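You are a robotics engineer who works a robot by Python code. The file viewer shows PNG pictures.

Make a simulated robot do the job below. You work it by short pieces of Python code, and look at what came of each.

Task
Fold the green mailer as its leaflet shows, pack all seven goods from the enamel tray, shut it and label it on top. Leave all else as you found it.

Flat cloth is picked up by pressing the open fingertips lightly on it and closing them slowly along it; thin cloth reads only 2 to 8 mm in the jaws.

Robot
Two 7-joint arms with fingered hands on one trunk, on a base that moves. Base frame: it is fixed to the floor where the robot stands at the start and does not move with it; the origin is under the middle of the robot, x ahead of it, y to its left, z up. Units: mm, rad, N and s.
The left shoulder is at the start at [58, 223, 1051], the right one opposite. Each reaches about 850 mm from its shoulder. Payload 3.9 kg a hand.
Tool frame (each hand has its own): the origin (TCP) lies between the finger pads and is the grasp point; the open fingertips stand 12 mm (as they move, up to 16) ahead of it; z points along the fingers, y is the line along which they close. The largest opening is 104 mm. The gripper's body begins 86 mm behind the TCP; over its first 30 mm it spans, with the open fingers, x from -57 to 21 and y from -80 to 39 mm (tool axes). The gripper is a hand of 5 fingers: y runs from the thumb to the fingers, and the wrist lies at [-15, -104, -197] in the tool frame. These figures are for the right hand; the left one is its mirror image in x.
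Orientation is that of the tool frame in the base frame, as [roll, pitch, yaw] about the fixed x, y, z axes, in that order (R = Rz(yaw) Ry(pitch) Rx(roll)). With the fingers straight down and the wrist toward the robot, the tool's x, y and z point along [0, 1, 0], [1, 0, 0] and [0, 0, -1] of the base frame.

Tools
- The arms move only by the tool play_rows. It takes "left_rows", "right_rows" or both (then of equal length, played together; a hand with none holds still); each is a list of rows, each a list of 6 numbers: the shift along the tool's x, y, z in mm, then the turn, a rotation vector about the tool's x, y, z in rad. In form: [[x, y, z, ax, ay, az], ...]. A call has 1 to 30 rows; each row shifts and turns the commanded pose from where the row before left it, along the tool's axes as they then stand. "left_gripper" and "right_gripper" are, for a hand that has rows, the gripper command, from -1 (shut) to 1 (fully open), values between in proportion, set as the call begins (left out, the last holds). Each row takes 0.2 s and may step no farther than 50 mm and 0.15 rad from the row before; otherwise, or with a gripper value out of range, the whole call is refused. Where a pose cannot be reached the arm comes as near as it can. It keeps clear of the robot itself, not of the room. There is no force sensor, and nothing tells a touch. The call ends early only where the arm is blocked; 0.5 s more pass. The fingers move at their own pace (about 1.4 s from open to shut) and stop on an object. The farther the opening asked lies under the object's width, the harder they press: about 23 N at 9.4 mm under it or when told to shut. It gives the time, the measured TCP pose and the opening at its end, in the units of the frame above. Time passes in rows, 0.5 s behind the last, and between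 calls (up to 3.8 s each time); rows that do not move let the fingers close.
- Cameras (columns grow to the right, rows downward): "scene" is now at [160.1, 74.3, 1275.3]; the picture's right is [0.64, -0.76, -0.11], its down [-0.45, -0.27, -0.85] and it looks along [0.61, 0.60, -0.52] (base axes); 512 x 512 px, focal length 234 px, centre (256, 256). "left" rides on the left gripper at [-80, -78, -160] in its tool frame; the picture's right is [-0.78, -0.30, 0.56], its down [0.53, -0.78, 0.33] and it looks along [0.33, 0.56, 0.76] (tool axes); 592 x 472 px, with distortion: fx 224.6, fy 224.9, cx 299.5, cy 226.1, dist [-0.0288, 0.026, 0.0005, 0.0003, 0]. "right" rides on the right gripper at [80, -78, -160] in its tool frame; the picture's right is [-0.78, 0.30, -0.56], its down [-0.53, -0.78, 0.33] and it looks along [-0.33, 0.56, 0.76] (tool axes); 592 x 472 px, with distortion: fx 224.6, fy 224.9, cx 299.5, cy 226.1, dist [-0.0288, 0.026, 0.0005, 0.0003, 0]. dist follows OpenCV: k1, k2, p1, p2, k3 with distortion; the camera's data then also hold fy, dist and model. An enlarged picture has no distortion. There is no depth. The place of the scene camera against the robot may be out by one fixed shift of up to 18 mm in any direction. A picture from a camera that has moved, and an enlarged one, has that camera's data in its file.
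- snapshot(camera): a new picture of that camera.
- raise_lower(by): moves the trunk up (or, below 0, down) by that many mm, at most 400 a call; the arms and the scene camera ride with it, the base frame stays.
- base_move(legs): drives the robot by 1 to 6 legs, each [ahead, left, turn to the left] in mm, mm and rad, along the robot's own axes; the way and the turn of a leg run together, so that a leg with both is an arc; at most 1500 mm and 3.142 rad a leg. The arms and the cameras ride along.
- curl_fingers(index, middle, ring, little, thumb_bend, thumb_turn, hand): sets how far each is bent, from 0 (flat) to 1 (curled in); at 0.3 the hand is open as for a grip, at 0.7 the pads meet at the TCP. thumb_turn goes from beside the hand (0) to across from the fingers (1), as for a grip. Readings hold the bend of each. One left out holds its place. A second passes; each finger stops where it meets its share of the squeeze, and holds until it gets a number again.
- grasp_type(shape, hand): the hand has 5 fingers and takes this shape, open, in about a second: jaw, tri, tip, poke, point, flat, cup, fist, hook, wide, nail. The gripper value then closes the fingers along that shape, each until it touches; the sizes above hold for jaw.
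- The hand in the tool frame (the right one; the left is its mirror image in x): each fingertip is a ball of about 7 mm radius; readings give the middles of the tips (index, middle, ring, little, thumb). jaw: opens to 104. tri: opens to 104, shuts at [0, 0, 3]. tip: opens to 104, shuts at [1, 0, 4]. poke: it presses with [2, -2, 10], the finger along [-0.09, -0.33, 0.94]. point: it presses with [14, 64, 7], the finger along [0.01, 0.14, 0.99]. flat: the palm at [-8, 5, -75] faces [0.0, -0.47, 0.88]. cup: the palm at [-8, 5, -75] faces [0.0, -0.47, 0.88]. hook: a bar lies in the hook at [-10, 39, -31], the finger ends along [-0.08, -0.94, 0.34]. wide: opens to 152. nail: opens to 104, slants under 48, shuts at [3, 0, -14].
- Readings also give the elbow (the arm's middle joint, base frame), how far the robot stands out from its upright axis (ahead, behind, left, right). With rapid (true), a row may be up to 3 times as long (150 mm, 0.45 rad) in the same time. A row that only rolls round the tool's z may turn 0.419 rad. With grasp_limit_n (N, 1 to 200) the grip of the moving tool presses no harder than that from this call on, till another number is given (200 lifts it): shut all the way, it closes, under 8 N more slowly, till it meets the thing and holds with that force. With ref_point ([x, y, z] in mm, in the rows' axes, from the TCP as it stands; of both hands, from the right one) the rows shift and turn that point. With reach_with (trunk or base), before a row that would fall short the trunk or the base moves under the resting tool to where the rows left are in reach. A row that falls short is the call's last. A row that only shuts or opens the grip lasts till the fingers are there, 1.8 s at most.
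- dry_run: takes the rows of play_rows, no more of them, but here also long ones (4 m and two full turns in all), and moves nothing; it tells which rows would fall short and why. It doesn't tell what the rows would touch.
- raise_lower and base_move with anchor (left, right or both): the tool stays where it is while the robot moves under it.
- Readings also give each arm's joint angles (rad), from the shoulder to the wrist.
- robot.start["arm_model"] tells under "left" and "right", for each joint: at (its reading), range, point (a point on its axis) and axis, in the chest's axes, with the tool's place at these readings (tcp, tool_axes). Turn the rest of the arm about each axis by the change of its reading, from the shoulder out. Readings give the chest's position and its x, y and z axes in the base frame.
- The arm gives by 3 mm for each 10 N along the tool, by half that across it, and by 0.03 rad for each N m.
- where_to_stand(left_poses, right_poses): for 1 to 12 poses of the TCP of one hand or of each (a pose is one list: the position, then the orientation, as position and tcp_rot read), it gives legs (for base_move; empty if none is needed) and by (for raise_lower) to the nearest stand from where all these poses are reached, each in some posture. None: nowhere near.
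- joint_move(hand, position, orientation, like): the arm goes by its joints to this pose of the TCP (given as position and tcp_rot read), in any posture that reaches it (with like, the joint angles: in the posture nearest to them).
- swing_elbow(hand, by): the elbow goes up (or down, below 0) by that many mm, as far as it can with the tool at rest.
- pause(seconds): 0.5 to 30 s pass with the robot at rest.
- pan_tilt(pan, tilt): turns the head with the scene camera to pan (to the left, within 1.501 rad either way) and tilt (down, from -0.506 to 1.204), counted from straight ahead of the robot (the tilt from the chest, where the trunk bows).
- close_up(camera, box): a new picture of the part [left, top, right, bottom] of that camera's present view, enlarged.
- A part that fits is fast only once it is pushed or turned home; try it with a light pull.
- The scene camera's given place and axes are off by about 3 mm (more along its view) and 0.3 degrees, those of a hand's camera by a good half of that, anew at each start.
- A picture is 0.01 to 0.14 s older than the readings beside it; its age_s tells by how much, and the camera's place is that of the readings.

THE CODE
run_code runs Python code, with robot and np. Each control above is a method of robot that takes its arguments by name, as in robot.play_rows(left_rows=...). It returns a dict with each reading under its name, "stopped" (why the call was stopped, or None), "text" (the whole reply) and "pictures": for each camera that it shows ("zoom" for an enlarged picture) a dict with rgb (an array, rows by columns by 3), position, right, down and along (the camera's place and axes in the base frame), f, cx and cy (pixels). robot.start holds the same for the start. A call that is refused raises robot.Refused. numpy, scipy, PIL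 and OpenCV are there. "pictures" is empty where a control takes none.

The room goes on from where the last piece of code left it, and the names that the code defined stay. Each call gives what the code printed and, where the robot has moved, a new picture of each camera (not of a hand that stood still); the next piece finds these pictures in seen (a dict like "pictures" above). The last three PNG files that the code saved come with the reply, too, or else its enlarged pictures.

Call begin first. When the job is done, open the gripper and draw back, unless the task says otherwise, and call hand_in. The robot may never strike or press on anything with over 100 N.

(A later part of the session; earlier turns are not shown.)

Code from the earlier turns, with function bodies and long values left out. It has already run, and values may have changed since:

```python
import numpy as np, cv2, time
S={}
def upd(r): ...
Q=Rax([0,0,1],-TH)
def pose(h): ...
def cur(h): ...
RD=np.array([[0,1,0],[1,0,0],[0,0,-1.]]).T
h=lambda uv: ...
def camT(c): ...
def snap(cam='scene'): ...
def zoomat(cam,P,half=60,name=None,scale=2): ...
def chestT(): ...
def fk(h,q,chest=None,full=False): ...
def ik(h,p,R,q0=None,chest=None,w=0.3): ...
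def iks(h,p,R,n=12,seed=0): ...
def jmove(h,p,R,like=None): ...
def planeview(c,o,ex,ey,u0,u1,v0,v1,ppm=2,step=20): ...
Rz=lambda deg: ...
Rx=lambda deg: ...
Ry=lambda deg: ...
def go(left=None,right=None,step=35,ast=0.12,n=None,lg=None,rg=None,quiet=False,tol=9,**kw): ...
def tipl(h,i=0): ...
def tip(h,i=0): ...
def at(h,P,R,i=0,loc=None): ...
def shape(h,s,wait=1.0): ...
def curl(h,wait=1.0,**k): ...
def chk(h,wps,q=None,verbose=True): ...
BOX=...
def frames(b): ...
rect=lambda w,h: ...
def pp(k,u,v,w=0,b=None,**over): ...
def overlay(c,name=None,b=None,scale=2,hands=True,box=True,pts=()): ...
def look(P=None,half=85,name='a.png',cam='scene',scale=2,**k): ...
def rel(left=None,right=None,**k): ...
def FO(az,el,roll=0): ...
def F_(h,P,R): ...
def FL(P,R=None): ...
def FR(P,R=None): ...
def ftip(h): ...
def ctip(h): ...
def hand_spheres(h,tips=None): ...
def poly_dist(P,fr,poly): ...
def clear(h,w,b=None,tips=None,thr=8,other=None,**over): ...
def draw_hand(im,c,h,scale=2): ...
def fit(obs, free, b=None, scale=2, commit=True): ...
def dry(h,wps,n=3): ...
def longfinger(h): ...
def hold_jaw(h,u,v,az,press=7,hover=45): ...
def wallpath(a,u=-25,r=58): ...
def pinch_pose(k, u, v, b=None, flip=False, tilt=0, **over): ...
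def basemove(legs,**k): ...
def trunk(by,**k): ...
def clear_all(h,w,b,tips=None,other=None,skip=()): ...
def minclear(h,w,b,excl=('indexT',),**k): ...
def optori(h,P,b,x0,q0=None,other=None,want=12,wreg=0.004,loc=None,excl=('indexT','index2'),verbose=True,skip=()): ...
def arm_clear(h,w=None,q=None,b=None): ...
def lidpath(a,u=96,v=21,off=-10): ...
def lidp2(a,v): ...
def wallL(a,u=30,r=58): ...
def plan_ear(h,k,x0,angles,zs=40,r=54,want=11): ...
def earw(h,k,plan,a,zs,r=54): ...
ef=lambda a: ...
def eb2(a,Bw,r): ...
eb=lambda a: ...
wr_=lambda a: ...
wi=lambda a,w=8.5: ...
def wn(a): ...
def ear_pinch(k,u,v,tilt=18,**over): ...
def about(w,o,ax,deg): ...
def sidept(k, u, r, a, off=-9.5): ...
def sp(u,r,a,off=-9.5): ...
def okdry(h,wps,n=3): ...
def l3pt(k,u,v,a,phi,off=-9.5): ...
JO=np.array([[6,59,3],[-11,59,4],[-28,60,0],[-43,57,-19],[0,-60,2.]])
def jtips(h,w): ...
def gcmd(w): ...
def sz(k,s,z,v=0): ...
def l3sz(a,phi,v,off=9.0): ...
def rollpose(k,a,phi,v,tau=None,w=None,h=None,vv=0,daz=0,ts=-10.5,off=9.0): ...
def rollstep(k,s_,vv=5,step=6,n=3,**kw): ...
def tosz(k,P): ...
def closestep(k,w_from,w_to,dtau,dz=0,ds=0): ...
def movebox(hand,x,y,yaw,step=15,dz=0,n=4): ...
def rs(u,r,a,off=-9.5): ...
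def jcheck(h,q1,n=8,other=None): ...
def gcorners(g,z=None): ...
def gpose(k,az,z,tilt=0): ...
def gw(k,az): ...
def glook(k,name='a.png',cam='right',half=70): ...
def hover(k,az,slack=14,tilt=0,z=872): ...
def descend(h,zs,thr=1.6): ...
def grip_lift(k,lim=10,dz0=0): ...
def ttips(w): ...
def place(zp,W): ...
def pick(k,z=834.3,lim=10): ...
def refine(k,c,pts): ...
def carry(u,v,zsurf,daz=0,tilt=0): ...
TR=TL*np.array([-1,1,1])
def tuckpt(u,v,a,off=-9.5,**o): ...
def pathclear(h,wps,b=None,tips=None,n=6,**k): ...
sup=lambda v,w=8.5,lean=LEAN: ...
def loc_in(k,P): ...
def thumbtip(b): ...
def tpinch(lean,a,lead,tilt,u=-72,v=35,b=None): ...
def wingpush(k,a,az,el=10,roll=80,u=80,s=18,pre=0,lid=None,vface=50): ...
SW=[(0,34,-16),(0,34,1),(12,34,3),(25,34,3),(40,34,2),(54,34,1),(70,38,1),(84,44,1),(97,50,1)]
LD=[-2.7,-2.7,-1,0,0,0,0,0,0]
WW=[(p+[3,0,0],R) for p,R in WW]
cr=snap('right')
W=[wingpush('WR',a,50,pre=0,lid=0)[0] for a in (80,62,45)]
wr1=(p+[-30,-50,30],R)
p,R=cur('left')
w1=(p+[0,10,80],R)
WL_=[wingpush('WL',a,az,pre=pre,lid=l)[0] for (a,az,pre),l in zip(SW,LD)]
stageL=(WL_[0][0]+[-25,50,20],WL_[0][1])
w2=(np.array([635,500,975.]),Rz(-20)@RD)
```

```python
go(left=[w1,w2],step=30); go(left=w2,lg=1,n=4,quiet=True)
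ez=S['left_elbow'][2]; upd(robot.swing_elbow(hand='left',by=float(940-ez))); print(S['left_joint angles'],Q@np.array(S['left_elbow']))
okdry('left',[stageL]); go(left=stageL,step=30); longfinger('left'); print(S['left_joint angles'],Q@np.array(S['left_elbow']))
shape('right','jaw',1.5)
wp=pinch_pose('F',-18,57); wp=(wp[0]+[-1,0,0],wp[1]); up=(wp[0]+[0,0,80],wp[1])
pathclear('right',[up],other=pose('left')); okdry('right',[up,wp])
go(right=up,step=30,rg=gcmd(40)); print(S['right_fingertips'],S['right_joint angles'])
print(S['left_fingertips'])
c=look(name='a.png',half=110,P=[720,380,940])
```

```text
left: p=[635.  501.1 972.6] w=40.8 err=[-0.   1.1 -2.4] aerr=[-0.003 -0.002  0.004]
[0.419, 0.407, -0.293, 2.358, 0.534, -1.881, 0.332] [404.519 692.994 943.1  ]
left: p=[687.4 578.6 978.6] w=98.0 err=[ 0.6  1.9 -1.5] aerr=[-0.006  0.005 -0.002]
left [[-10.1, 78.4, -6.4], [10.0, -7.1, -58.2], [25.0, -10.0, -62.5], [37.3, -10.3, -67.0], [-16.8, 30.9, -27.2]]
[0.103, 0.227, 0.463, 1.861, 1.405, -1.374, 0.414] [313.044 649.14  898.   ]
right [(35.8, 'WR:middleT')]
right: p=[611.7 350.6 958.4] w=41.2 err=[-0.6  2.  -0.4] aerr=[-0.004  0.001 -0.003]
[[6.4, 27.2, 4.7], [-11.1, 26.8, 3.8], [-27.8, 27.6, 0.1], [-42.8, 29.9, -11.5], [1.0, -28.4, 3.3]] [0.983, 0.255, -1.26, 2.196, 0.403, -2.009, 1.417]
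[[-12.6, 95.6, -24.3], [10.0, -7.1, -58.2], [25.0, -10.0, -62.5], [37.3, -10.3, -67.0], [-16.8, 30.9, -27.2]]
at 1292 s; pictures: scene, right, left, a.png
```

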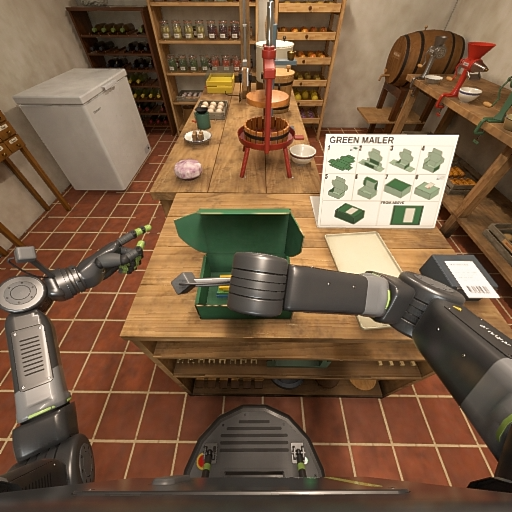

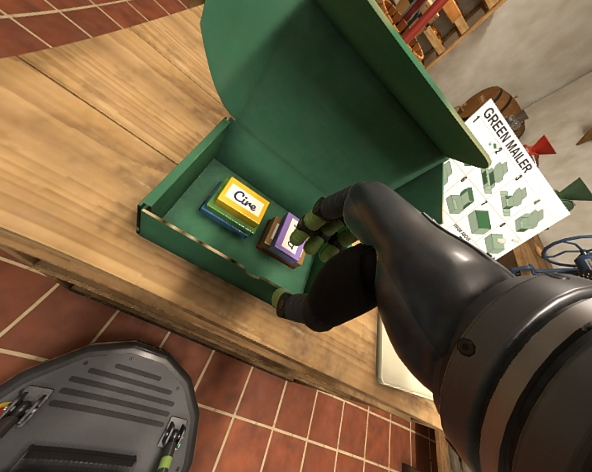

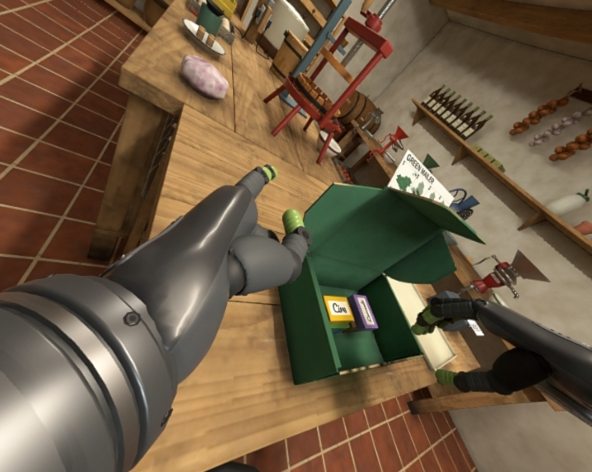

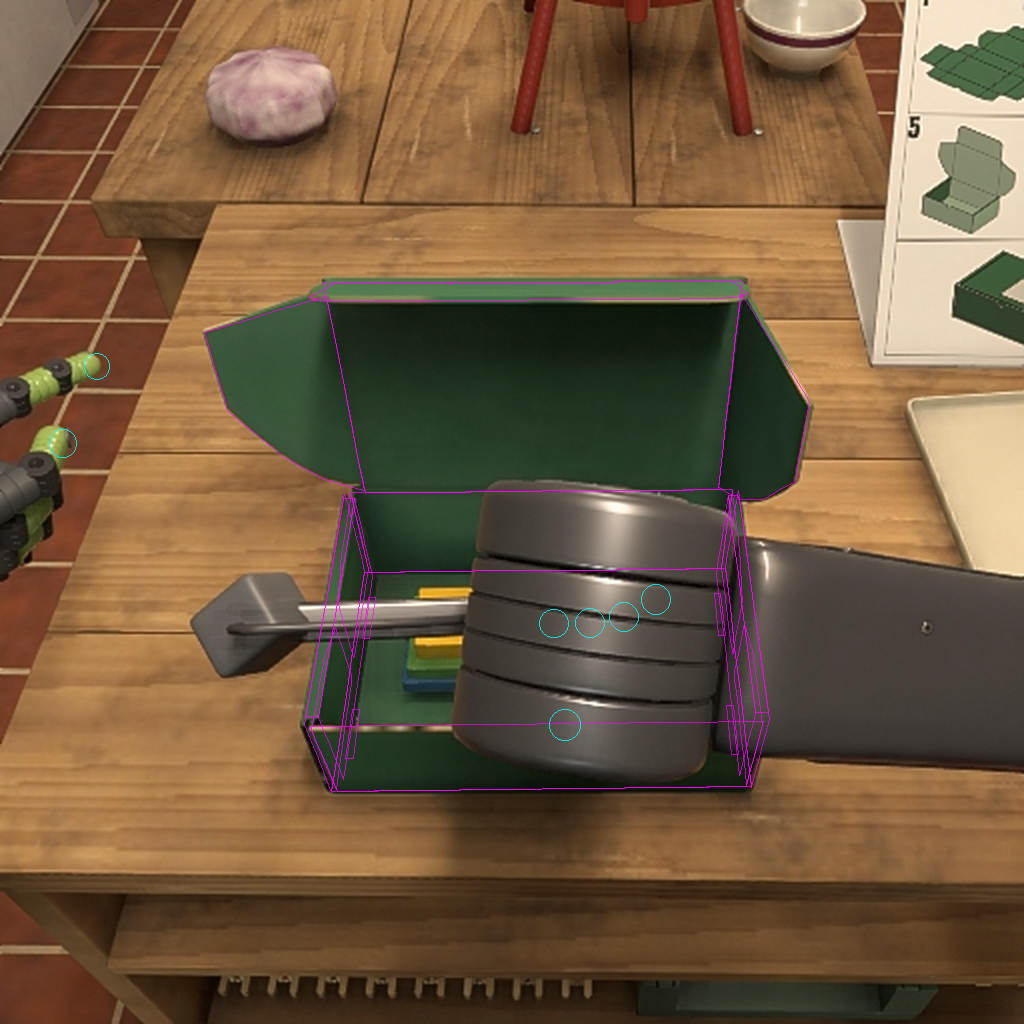

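```python
go(right=wp,step=18)
go(right=wp,rg=-1,n=7,grasp_limit_n=20); print(S['right_fingertips'])
go(right=(wp[0]+[0,0,-3.5],None),n=3)
okdry('left',WL_,n=2)
for w,(a,_,_) in zip(WL_[::2],SW[::2]): print(minclear('left',w,dict(BOX,WL=a),other=pose('right'),excl=('indexT','index2')))
go(left=WL_[0],step=20); print(S['left_joint angles'],loc_in('WL',tip('left')))
c=look(name='a.png',half=110,P=[720,400,960]); overlay(snap('left'),'b.png')
```

```text
right: p=[611.  349.7 879.7] w=41.2 err=[-1.4  1.   0.9] aerr=[ 0.003 -0.001 -0.001]
right: p=[611.  350.  879.8] w=0.1 err=[-1.4  1.3  1. ] aerr=[0.002 0.    0.004]
[[4.1, 5.3, 3.6], [-10.6, 5.9, 2.8], [-27.5, 5.7, -1.8], [-42.8, 3.7, -11.8], [0.0, -7.4, 2.7]]
right: p=[611.1 349.8 879.3] w=0.1 err=[-1.3  1.2  4. ] aerr=[ 0.005 -0.003  0.003]
[(26.4, 'WL:index1'), (76.4, 'lid:thumbT'), (88.4, 'L2:ring1')]
[(18.8, 'WL:index1'), (73.9, 'L2:ring1'), (73.9, 'L:ring1')]
[(19.9, 'WL:index1'), (63.5, 'L2:ring1'), (63.5, 'L:ring1')]
[(23.6, 'WL:index1'), (50.7, 'L2:ring1'), (50.7, 'L:ring1')]
[(35.9, 'WL:index1'), (46.6, 'L2:ring1'), (46.6, 'L:ring1')]
left: p=[712.1 530.3 958.5] w=50.7 err=[ 0.3  3.7 -1.6] aerr=[-0.003  0.006  0.   ]
[0.106, 0.218, 0.288, 1.826, 1.351, -1.204, 0.41] [ 78.1  82.7 -28.3]
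at 1300 s; pictures: scene, right, left, a.png, b.png
```

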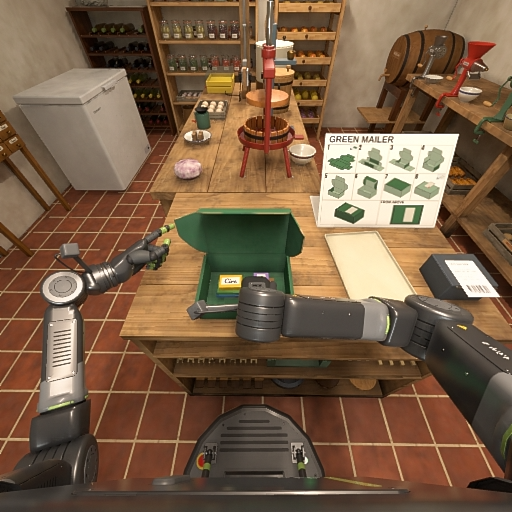

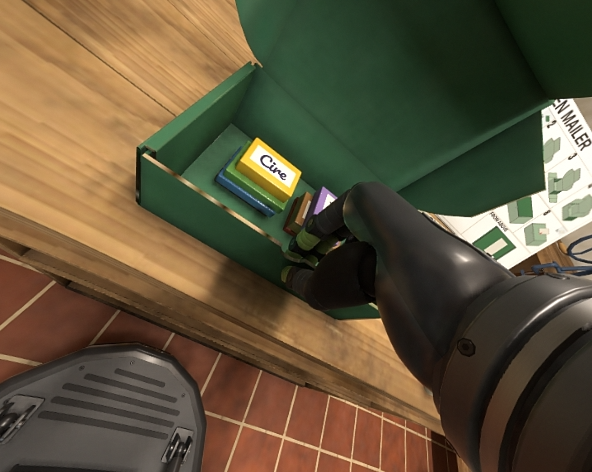

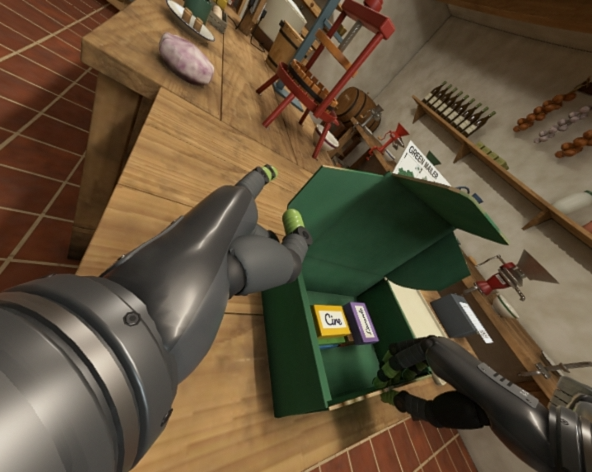

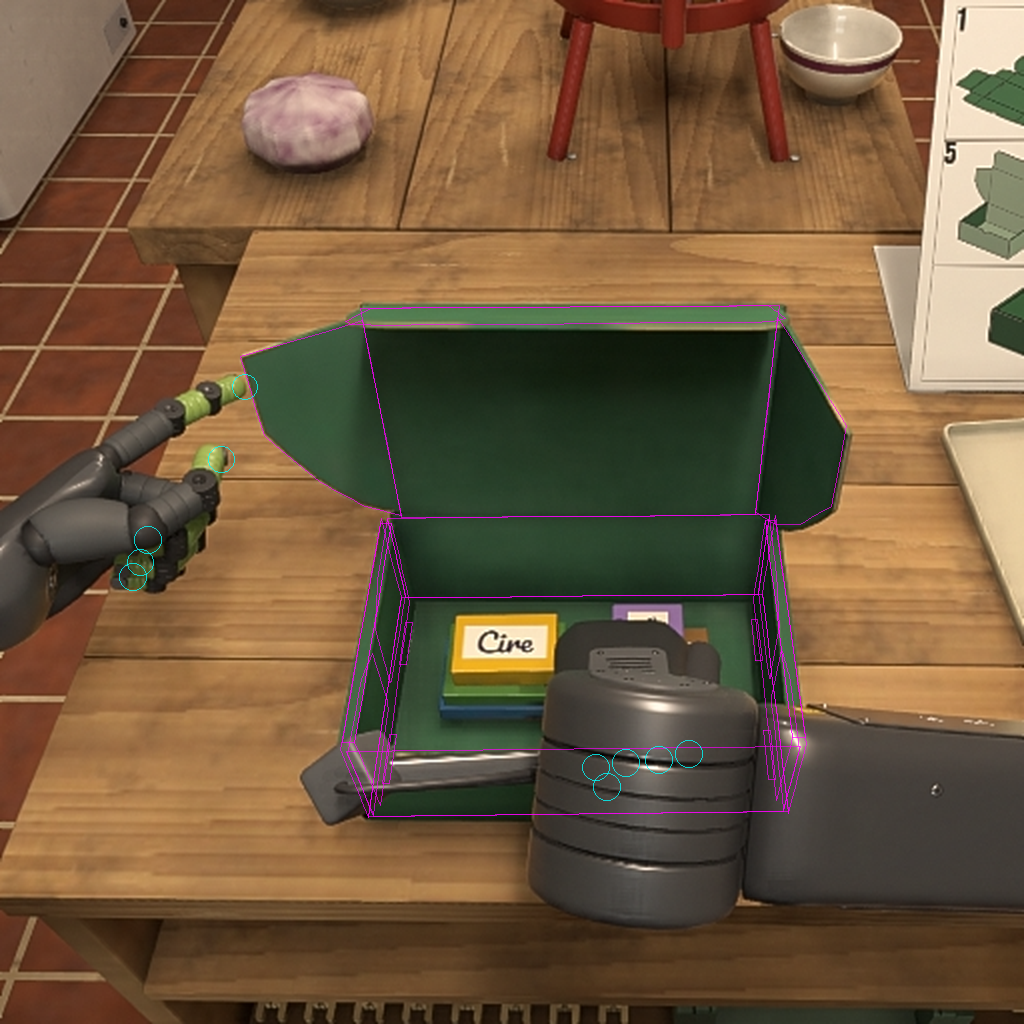

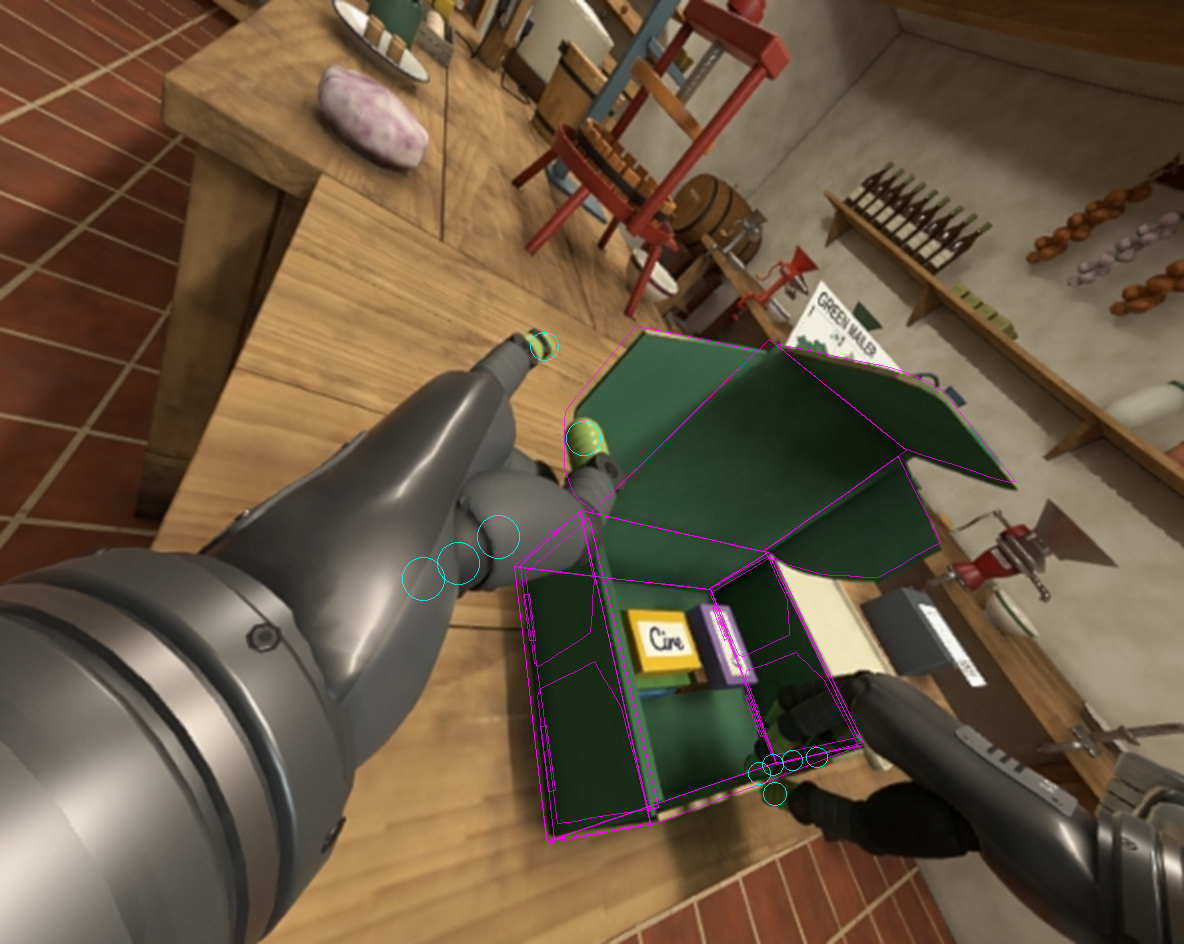

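```python
WL2=[(p+[2,-3.5,0],R) for p,R in WL_]
go(left=WL2[1:5],step=5); print(S['left_fingertips'][0],S['left_joint angles'])
BOX.update(WL=40,lid=1)
c=look(name='a.png',half=110,P=[720,400,960]); overlay(snap('left'),'b.png')
```

```text
left: p=[656.8 493.5 961.3] w=57.1 err=[ 0.3  2.1 -0.9] aerr=[-0.002  0.007  0.001]
[-11.7, 103.2, -33.6] [-0.084, 0.216, 0.227, 2.053, 1.323, -1.107, 0.492]
at 1305 s; pictures: scene, left, a.png, b.png
```

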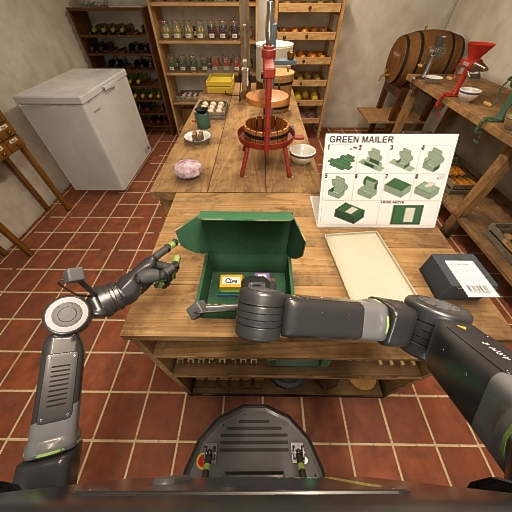

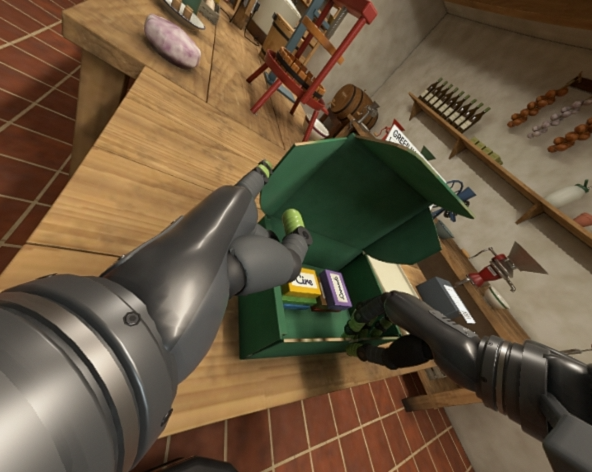

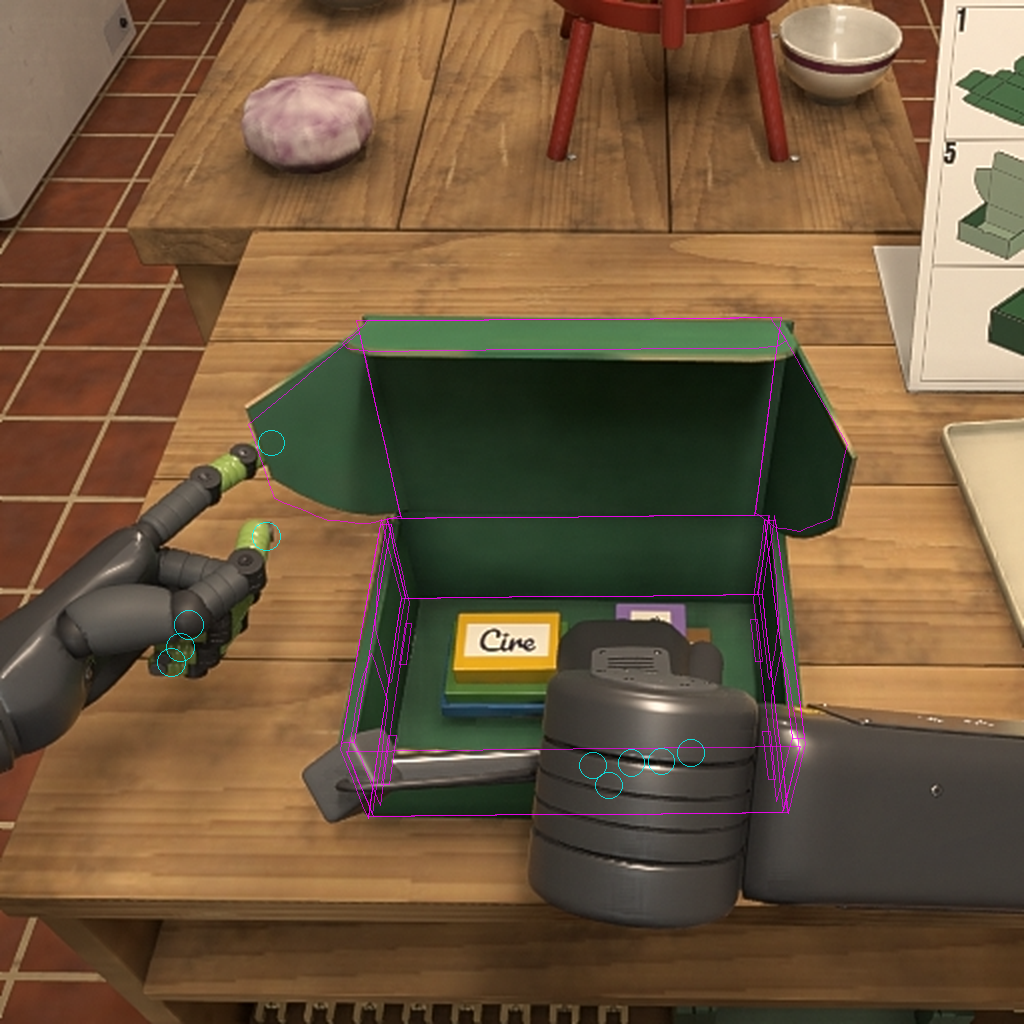

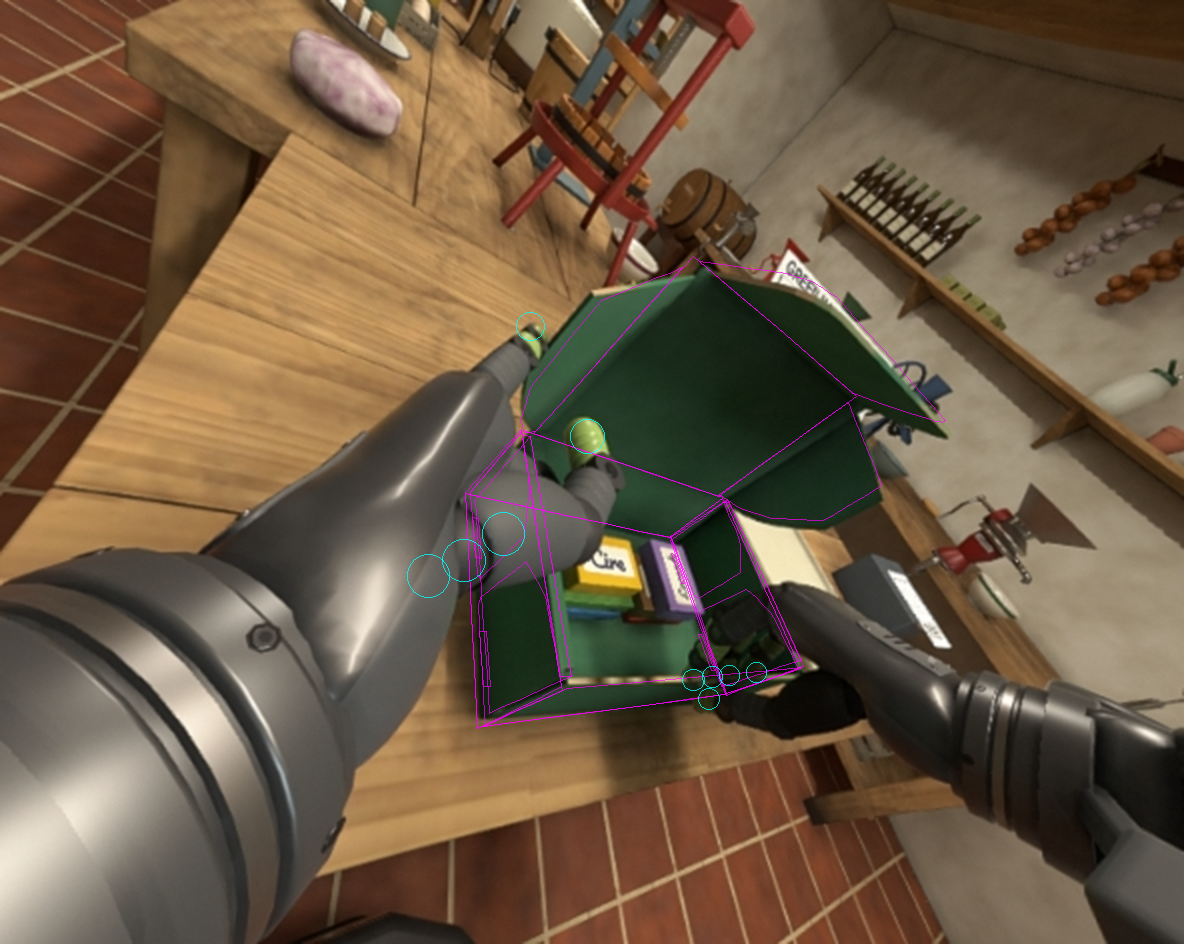

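```python
WL2=[(p+[2,-6.5,0],R) for p,R in WL_]
go(left=WL2[5:],step=6,ast=0.06); print(S['left_fingertips'][0],S['left_joint angles'])
BOX.update(WL=97,lid=0)
c=look(name='a.png',half=110,P=[720,400,960]); cl=snap('left'); overlay(cl,'b.png')
W=[wingpush('WL',a,50,pre=0,lid=0)[0] for a in (80,62,45)]
go(left=W,step=12)
BOX.update(WL=63)
c2=look(name='c.png',half=110,P=[720,400,960])
```

```text
left: p=[627.2 471.  962.8] w=51.0 err=[-0.6  2.4  0.2] aerr=[-0.007  0.004  0.006]
[-16.5, 97.5, -27.1] [-0.026, 0.342, 0.126, 1.97, 1.543, -1.204, 0.382]
left: p=[646.9 518.2 961. ] w=50.3 err=[ 0.5  2.9 -0.7] aerr=[-0.006  0.003  0.004]
at 1311 s; pictures: scene, left, a.png, b.png, c.png
```

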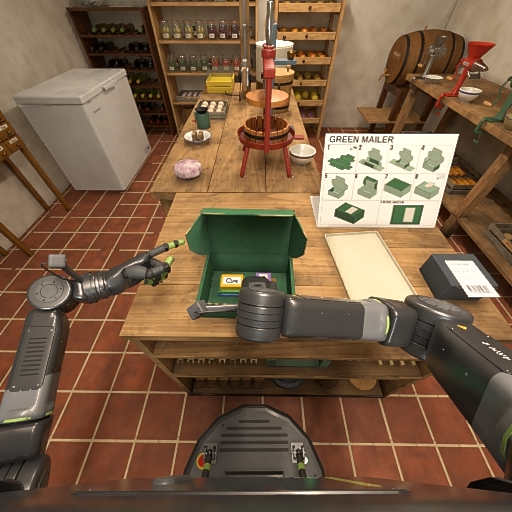

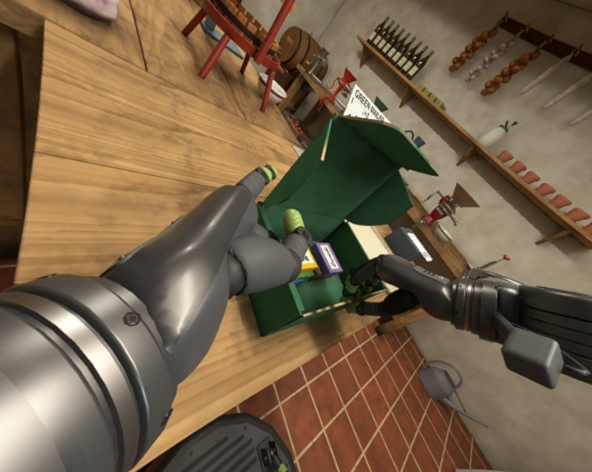

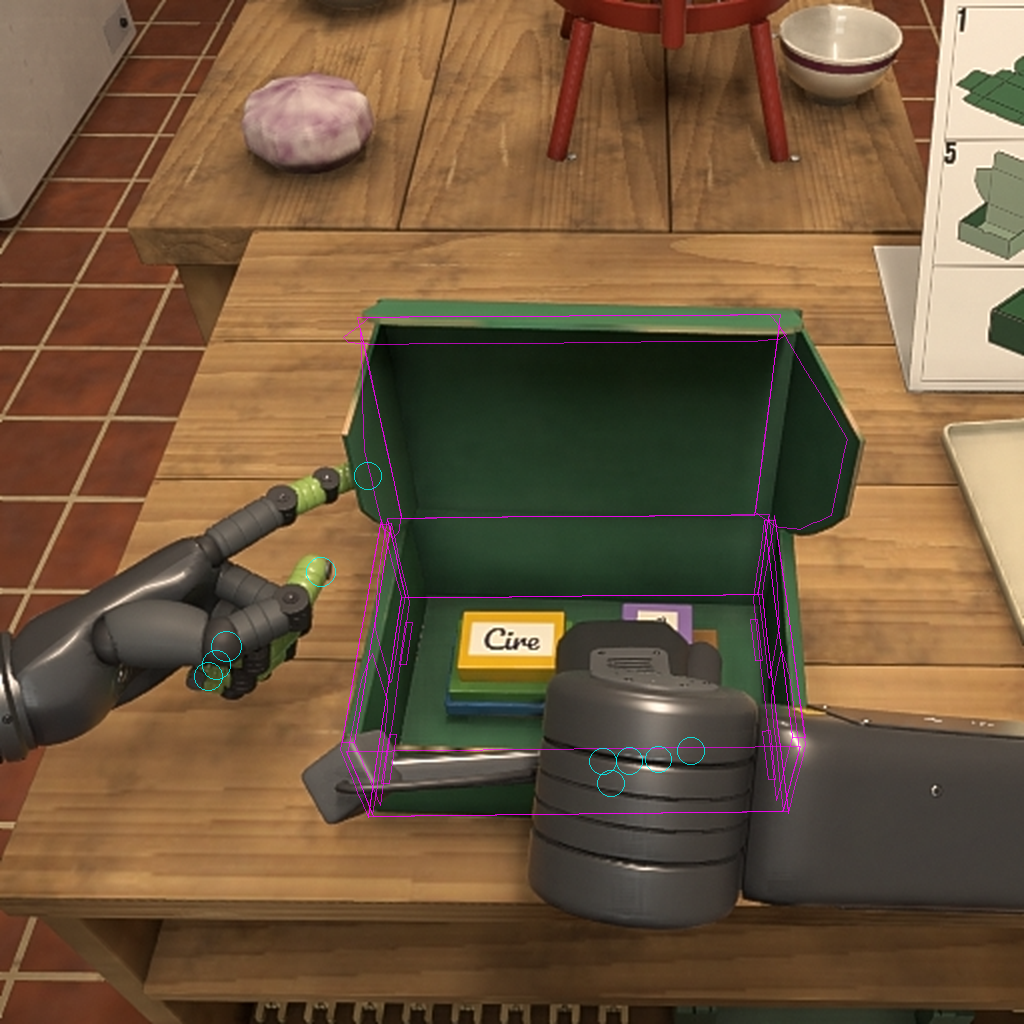

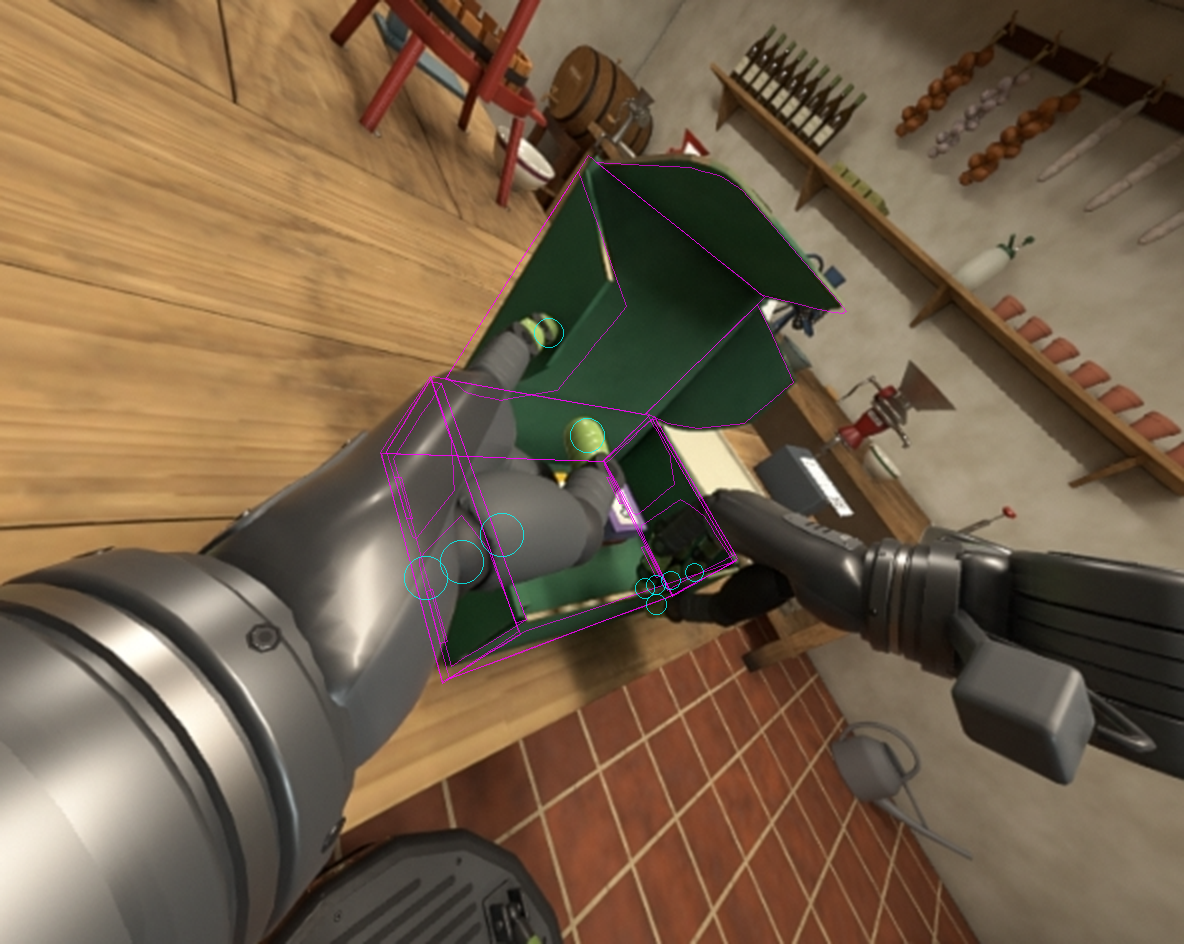

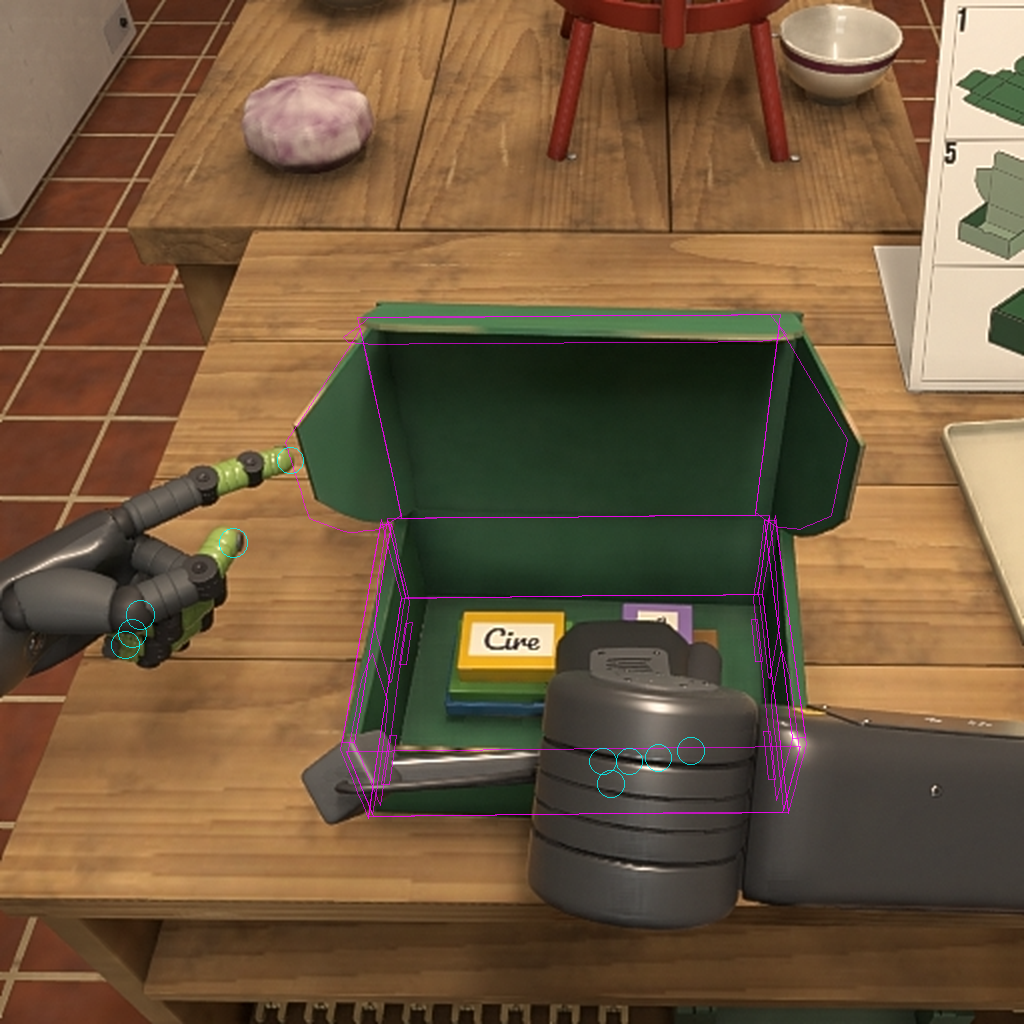

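```python
cl=camT(seen['left'])
obs=[(c2,(295,428),'WL',119,68.5),(c2,(314,499),'WL',65,68.5),(c2,(864,446),'WR',119,68.5),(c2,(846,519),'WR',65,68.5),(c2,(378,303),'lid',107.5,148.5),(c2,(803,314),'lid',-107.5,148.5),(c2,(366,322),'tuck',97,67),(c2,(795,334),'tuck',-97,67),(c2,(373,812),'base',117,-77.2),(c2,(388,521),'L',78,78.5),
(cl,(2*436,2*174),'tuck',-97,67),(cl,(2*322,2*160),'WL',119,68.5),(cl,(2*261,2*336),'base',119,-77.2),(cl,(2*410,2*200),'WR',119,68.5)]
fit(obs,['x','y','yaw','lid','tuck','WL','WR'])
go(right=(cur('right')[0]+[0,0,-1.5],None),n=2)
W=[wingpush('WL',a,50,pre=3,lid=BOX['lid']+1)[0] for a in (58,72,85,97)]
W=[(p+[1,-2.5,0],R) for p,R in W]
go(left=W,step=6); BOX.update(WL=96)
c=look(name='a.png',half=110,P=[720,400,960])
W=[wingpush('WL',a,50,pre=0)[0] for a in (80,62,45)]
go(left=W,step=12)
```

```text
{'x': 693.38, 'y': 362.93, 'yaw': -1.14, 'lid': -1.56, 'tuck': 63.65, 'WL': 60.27, 'WR': 63.75} res mm [1.  3.1 4.3 1.9 2.6 3.7 3.  1.4 3.  6.2 3.  3.1 3.4 7.1]
right: p=[613.5 349.2 878. ] w=0.3 err=[1.1 0.5 4.2] aerr=[ 0.001 -0.006 -0.003]
left: p=[631.  469.3 963.9] w=50.0 err=[-1.1  1.4  0.8] aerr=[-0.006  0.005  0.009]
left: p=[653.2 513.6 961.7] w=51.4 err=[-1.1  1.7 -0.7] aerr=[-0.     0.003  0.002]
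at 1316 s; pictures: scene, left, a.png
```

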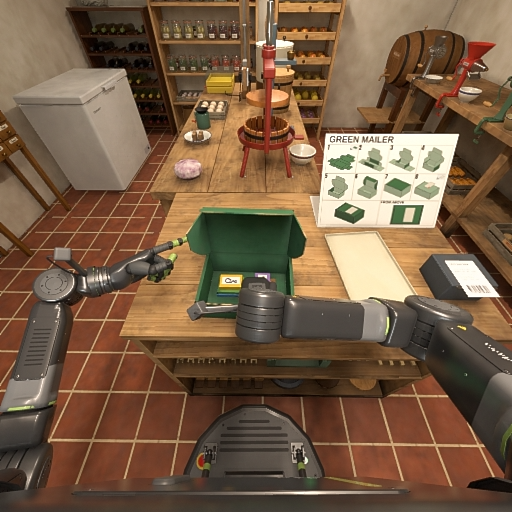

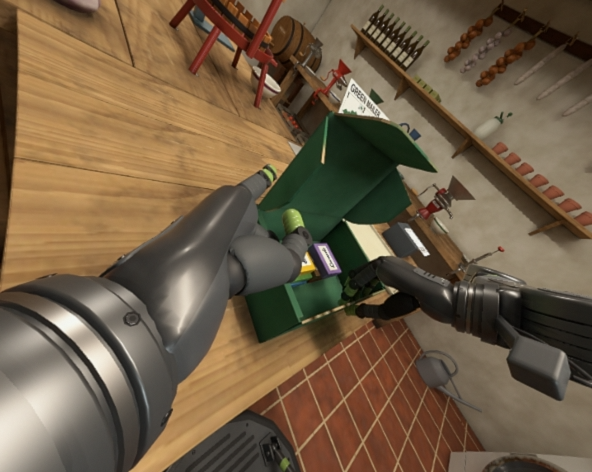

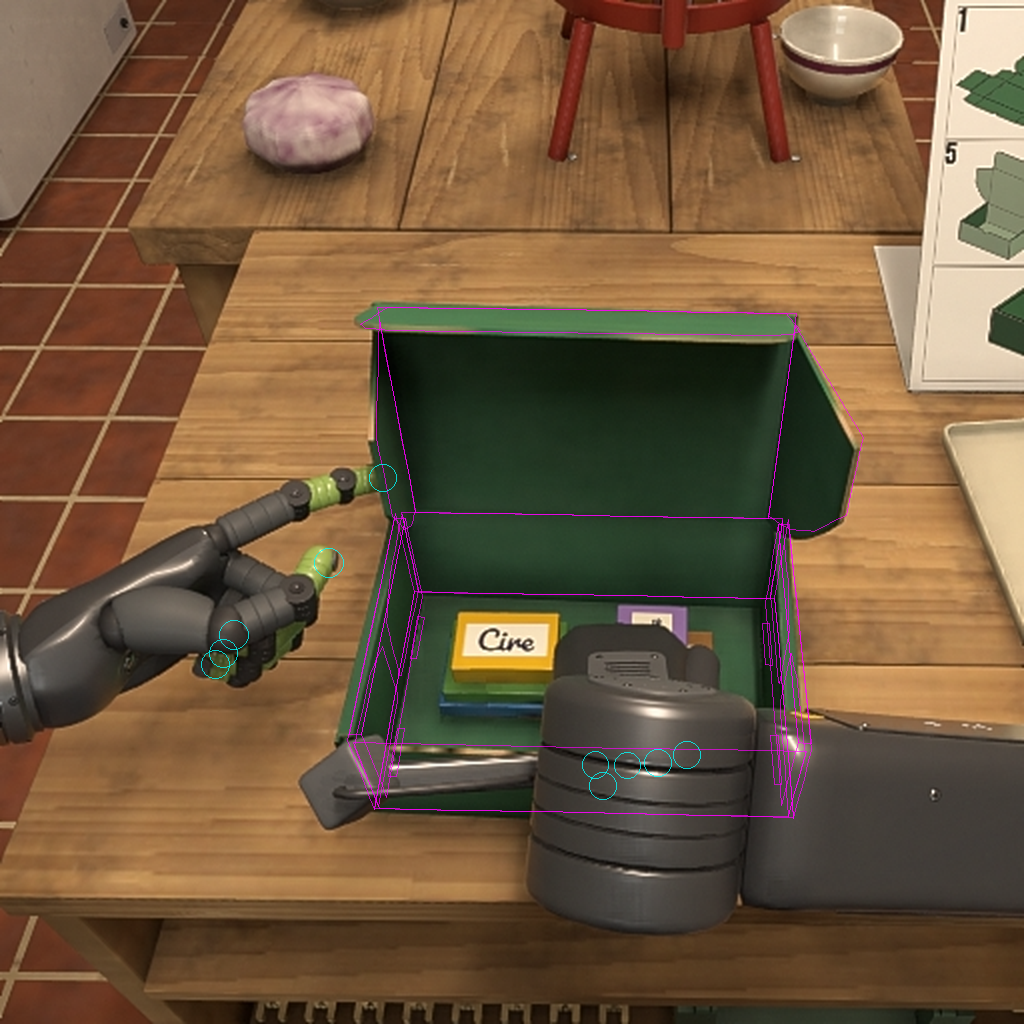

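```python
go(right=(cur('right')[0]+[0,0,4.5],None),n=2)
go(right=cur('right'),rg=gcmd(40),n=5,quiet=True)
p,R=cur('right'); w1=(p+[0,0,75],R); w2=(np.array([625,230,970.]),Rz(20)@RD)
stR=wingpush('WR',45,50,pre=-25)[0]
pathclear('right',[w1,w2,stR],tips=jtips('right',60),other=pose('left')); okdry('right',[w1,w2,stR])
go(right=[w1,w2],step=30); go(right=w2,rg=1,n=5,quiet=True)
ez=S['right_elbow'][2]; upd(robot.swing_elbow(hand='right',by=float(935-ez))); print(S['right_joint angles'])
longfinger('right')
okdry('right',[stR]); pathclear('right',[stR],tips=TR)
go(right=stR,step=30); print(S['right_joint angles'],S['right_fingertips'][0],S['right_elbow'])
c=look(name='a.png',half=100,P=[720,365,940],box=False); cl=snap('left'); cr=snap('right'); overlay(cl,'b.png',box=False); overlay(cr,'c.png',box=False)
```

```text
right: p=[611.6 348.9 878.3] w=0.0 err=[-0.8  0.3  0. ] aerr=[ 0.002  0.    -0.002]
right [(26.3, 'F:middle2'), (37.8, 'WR:littleT'), (13.5, 'WR:indexT')]
right: p=[624.3 231.2 970. ] w=39.9 err=[-0.7  1.2  0. ] aerr=[0.002 0.001 0.004]
[0.445, 0.311, -0.429, 2.372, 0.41, -1.93, 0.391]
right [[8.4, 68.8, -2.5], [-9.8, -7.5, -56.9], [-24.2, -9.4, -63.1], [-37.5, -9.6, -67.1], [18.7, 31.9, -26.8]]
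right [(-4.3, 'WR:indexT')]
right: p=[665.5 197.5 960.4] w=41.8 err=[-0.1 -0.  -0.8] aerr=[ 0.     0.002 -0.003]
[0.119, 0.218, 0.248, 1.826, 1.463, -1.403, 0.333] [11.8, 85.7, -13.0] [270.8, 172.8, 898.5]
at 1334 s; pictures: scene, right, a.png, b.png, c.png
```

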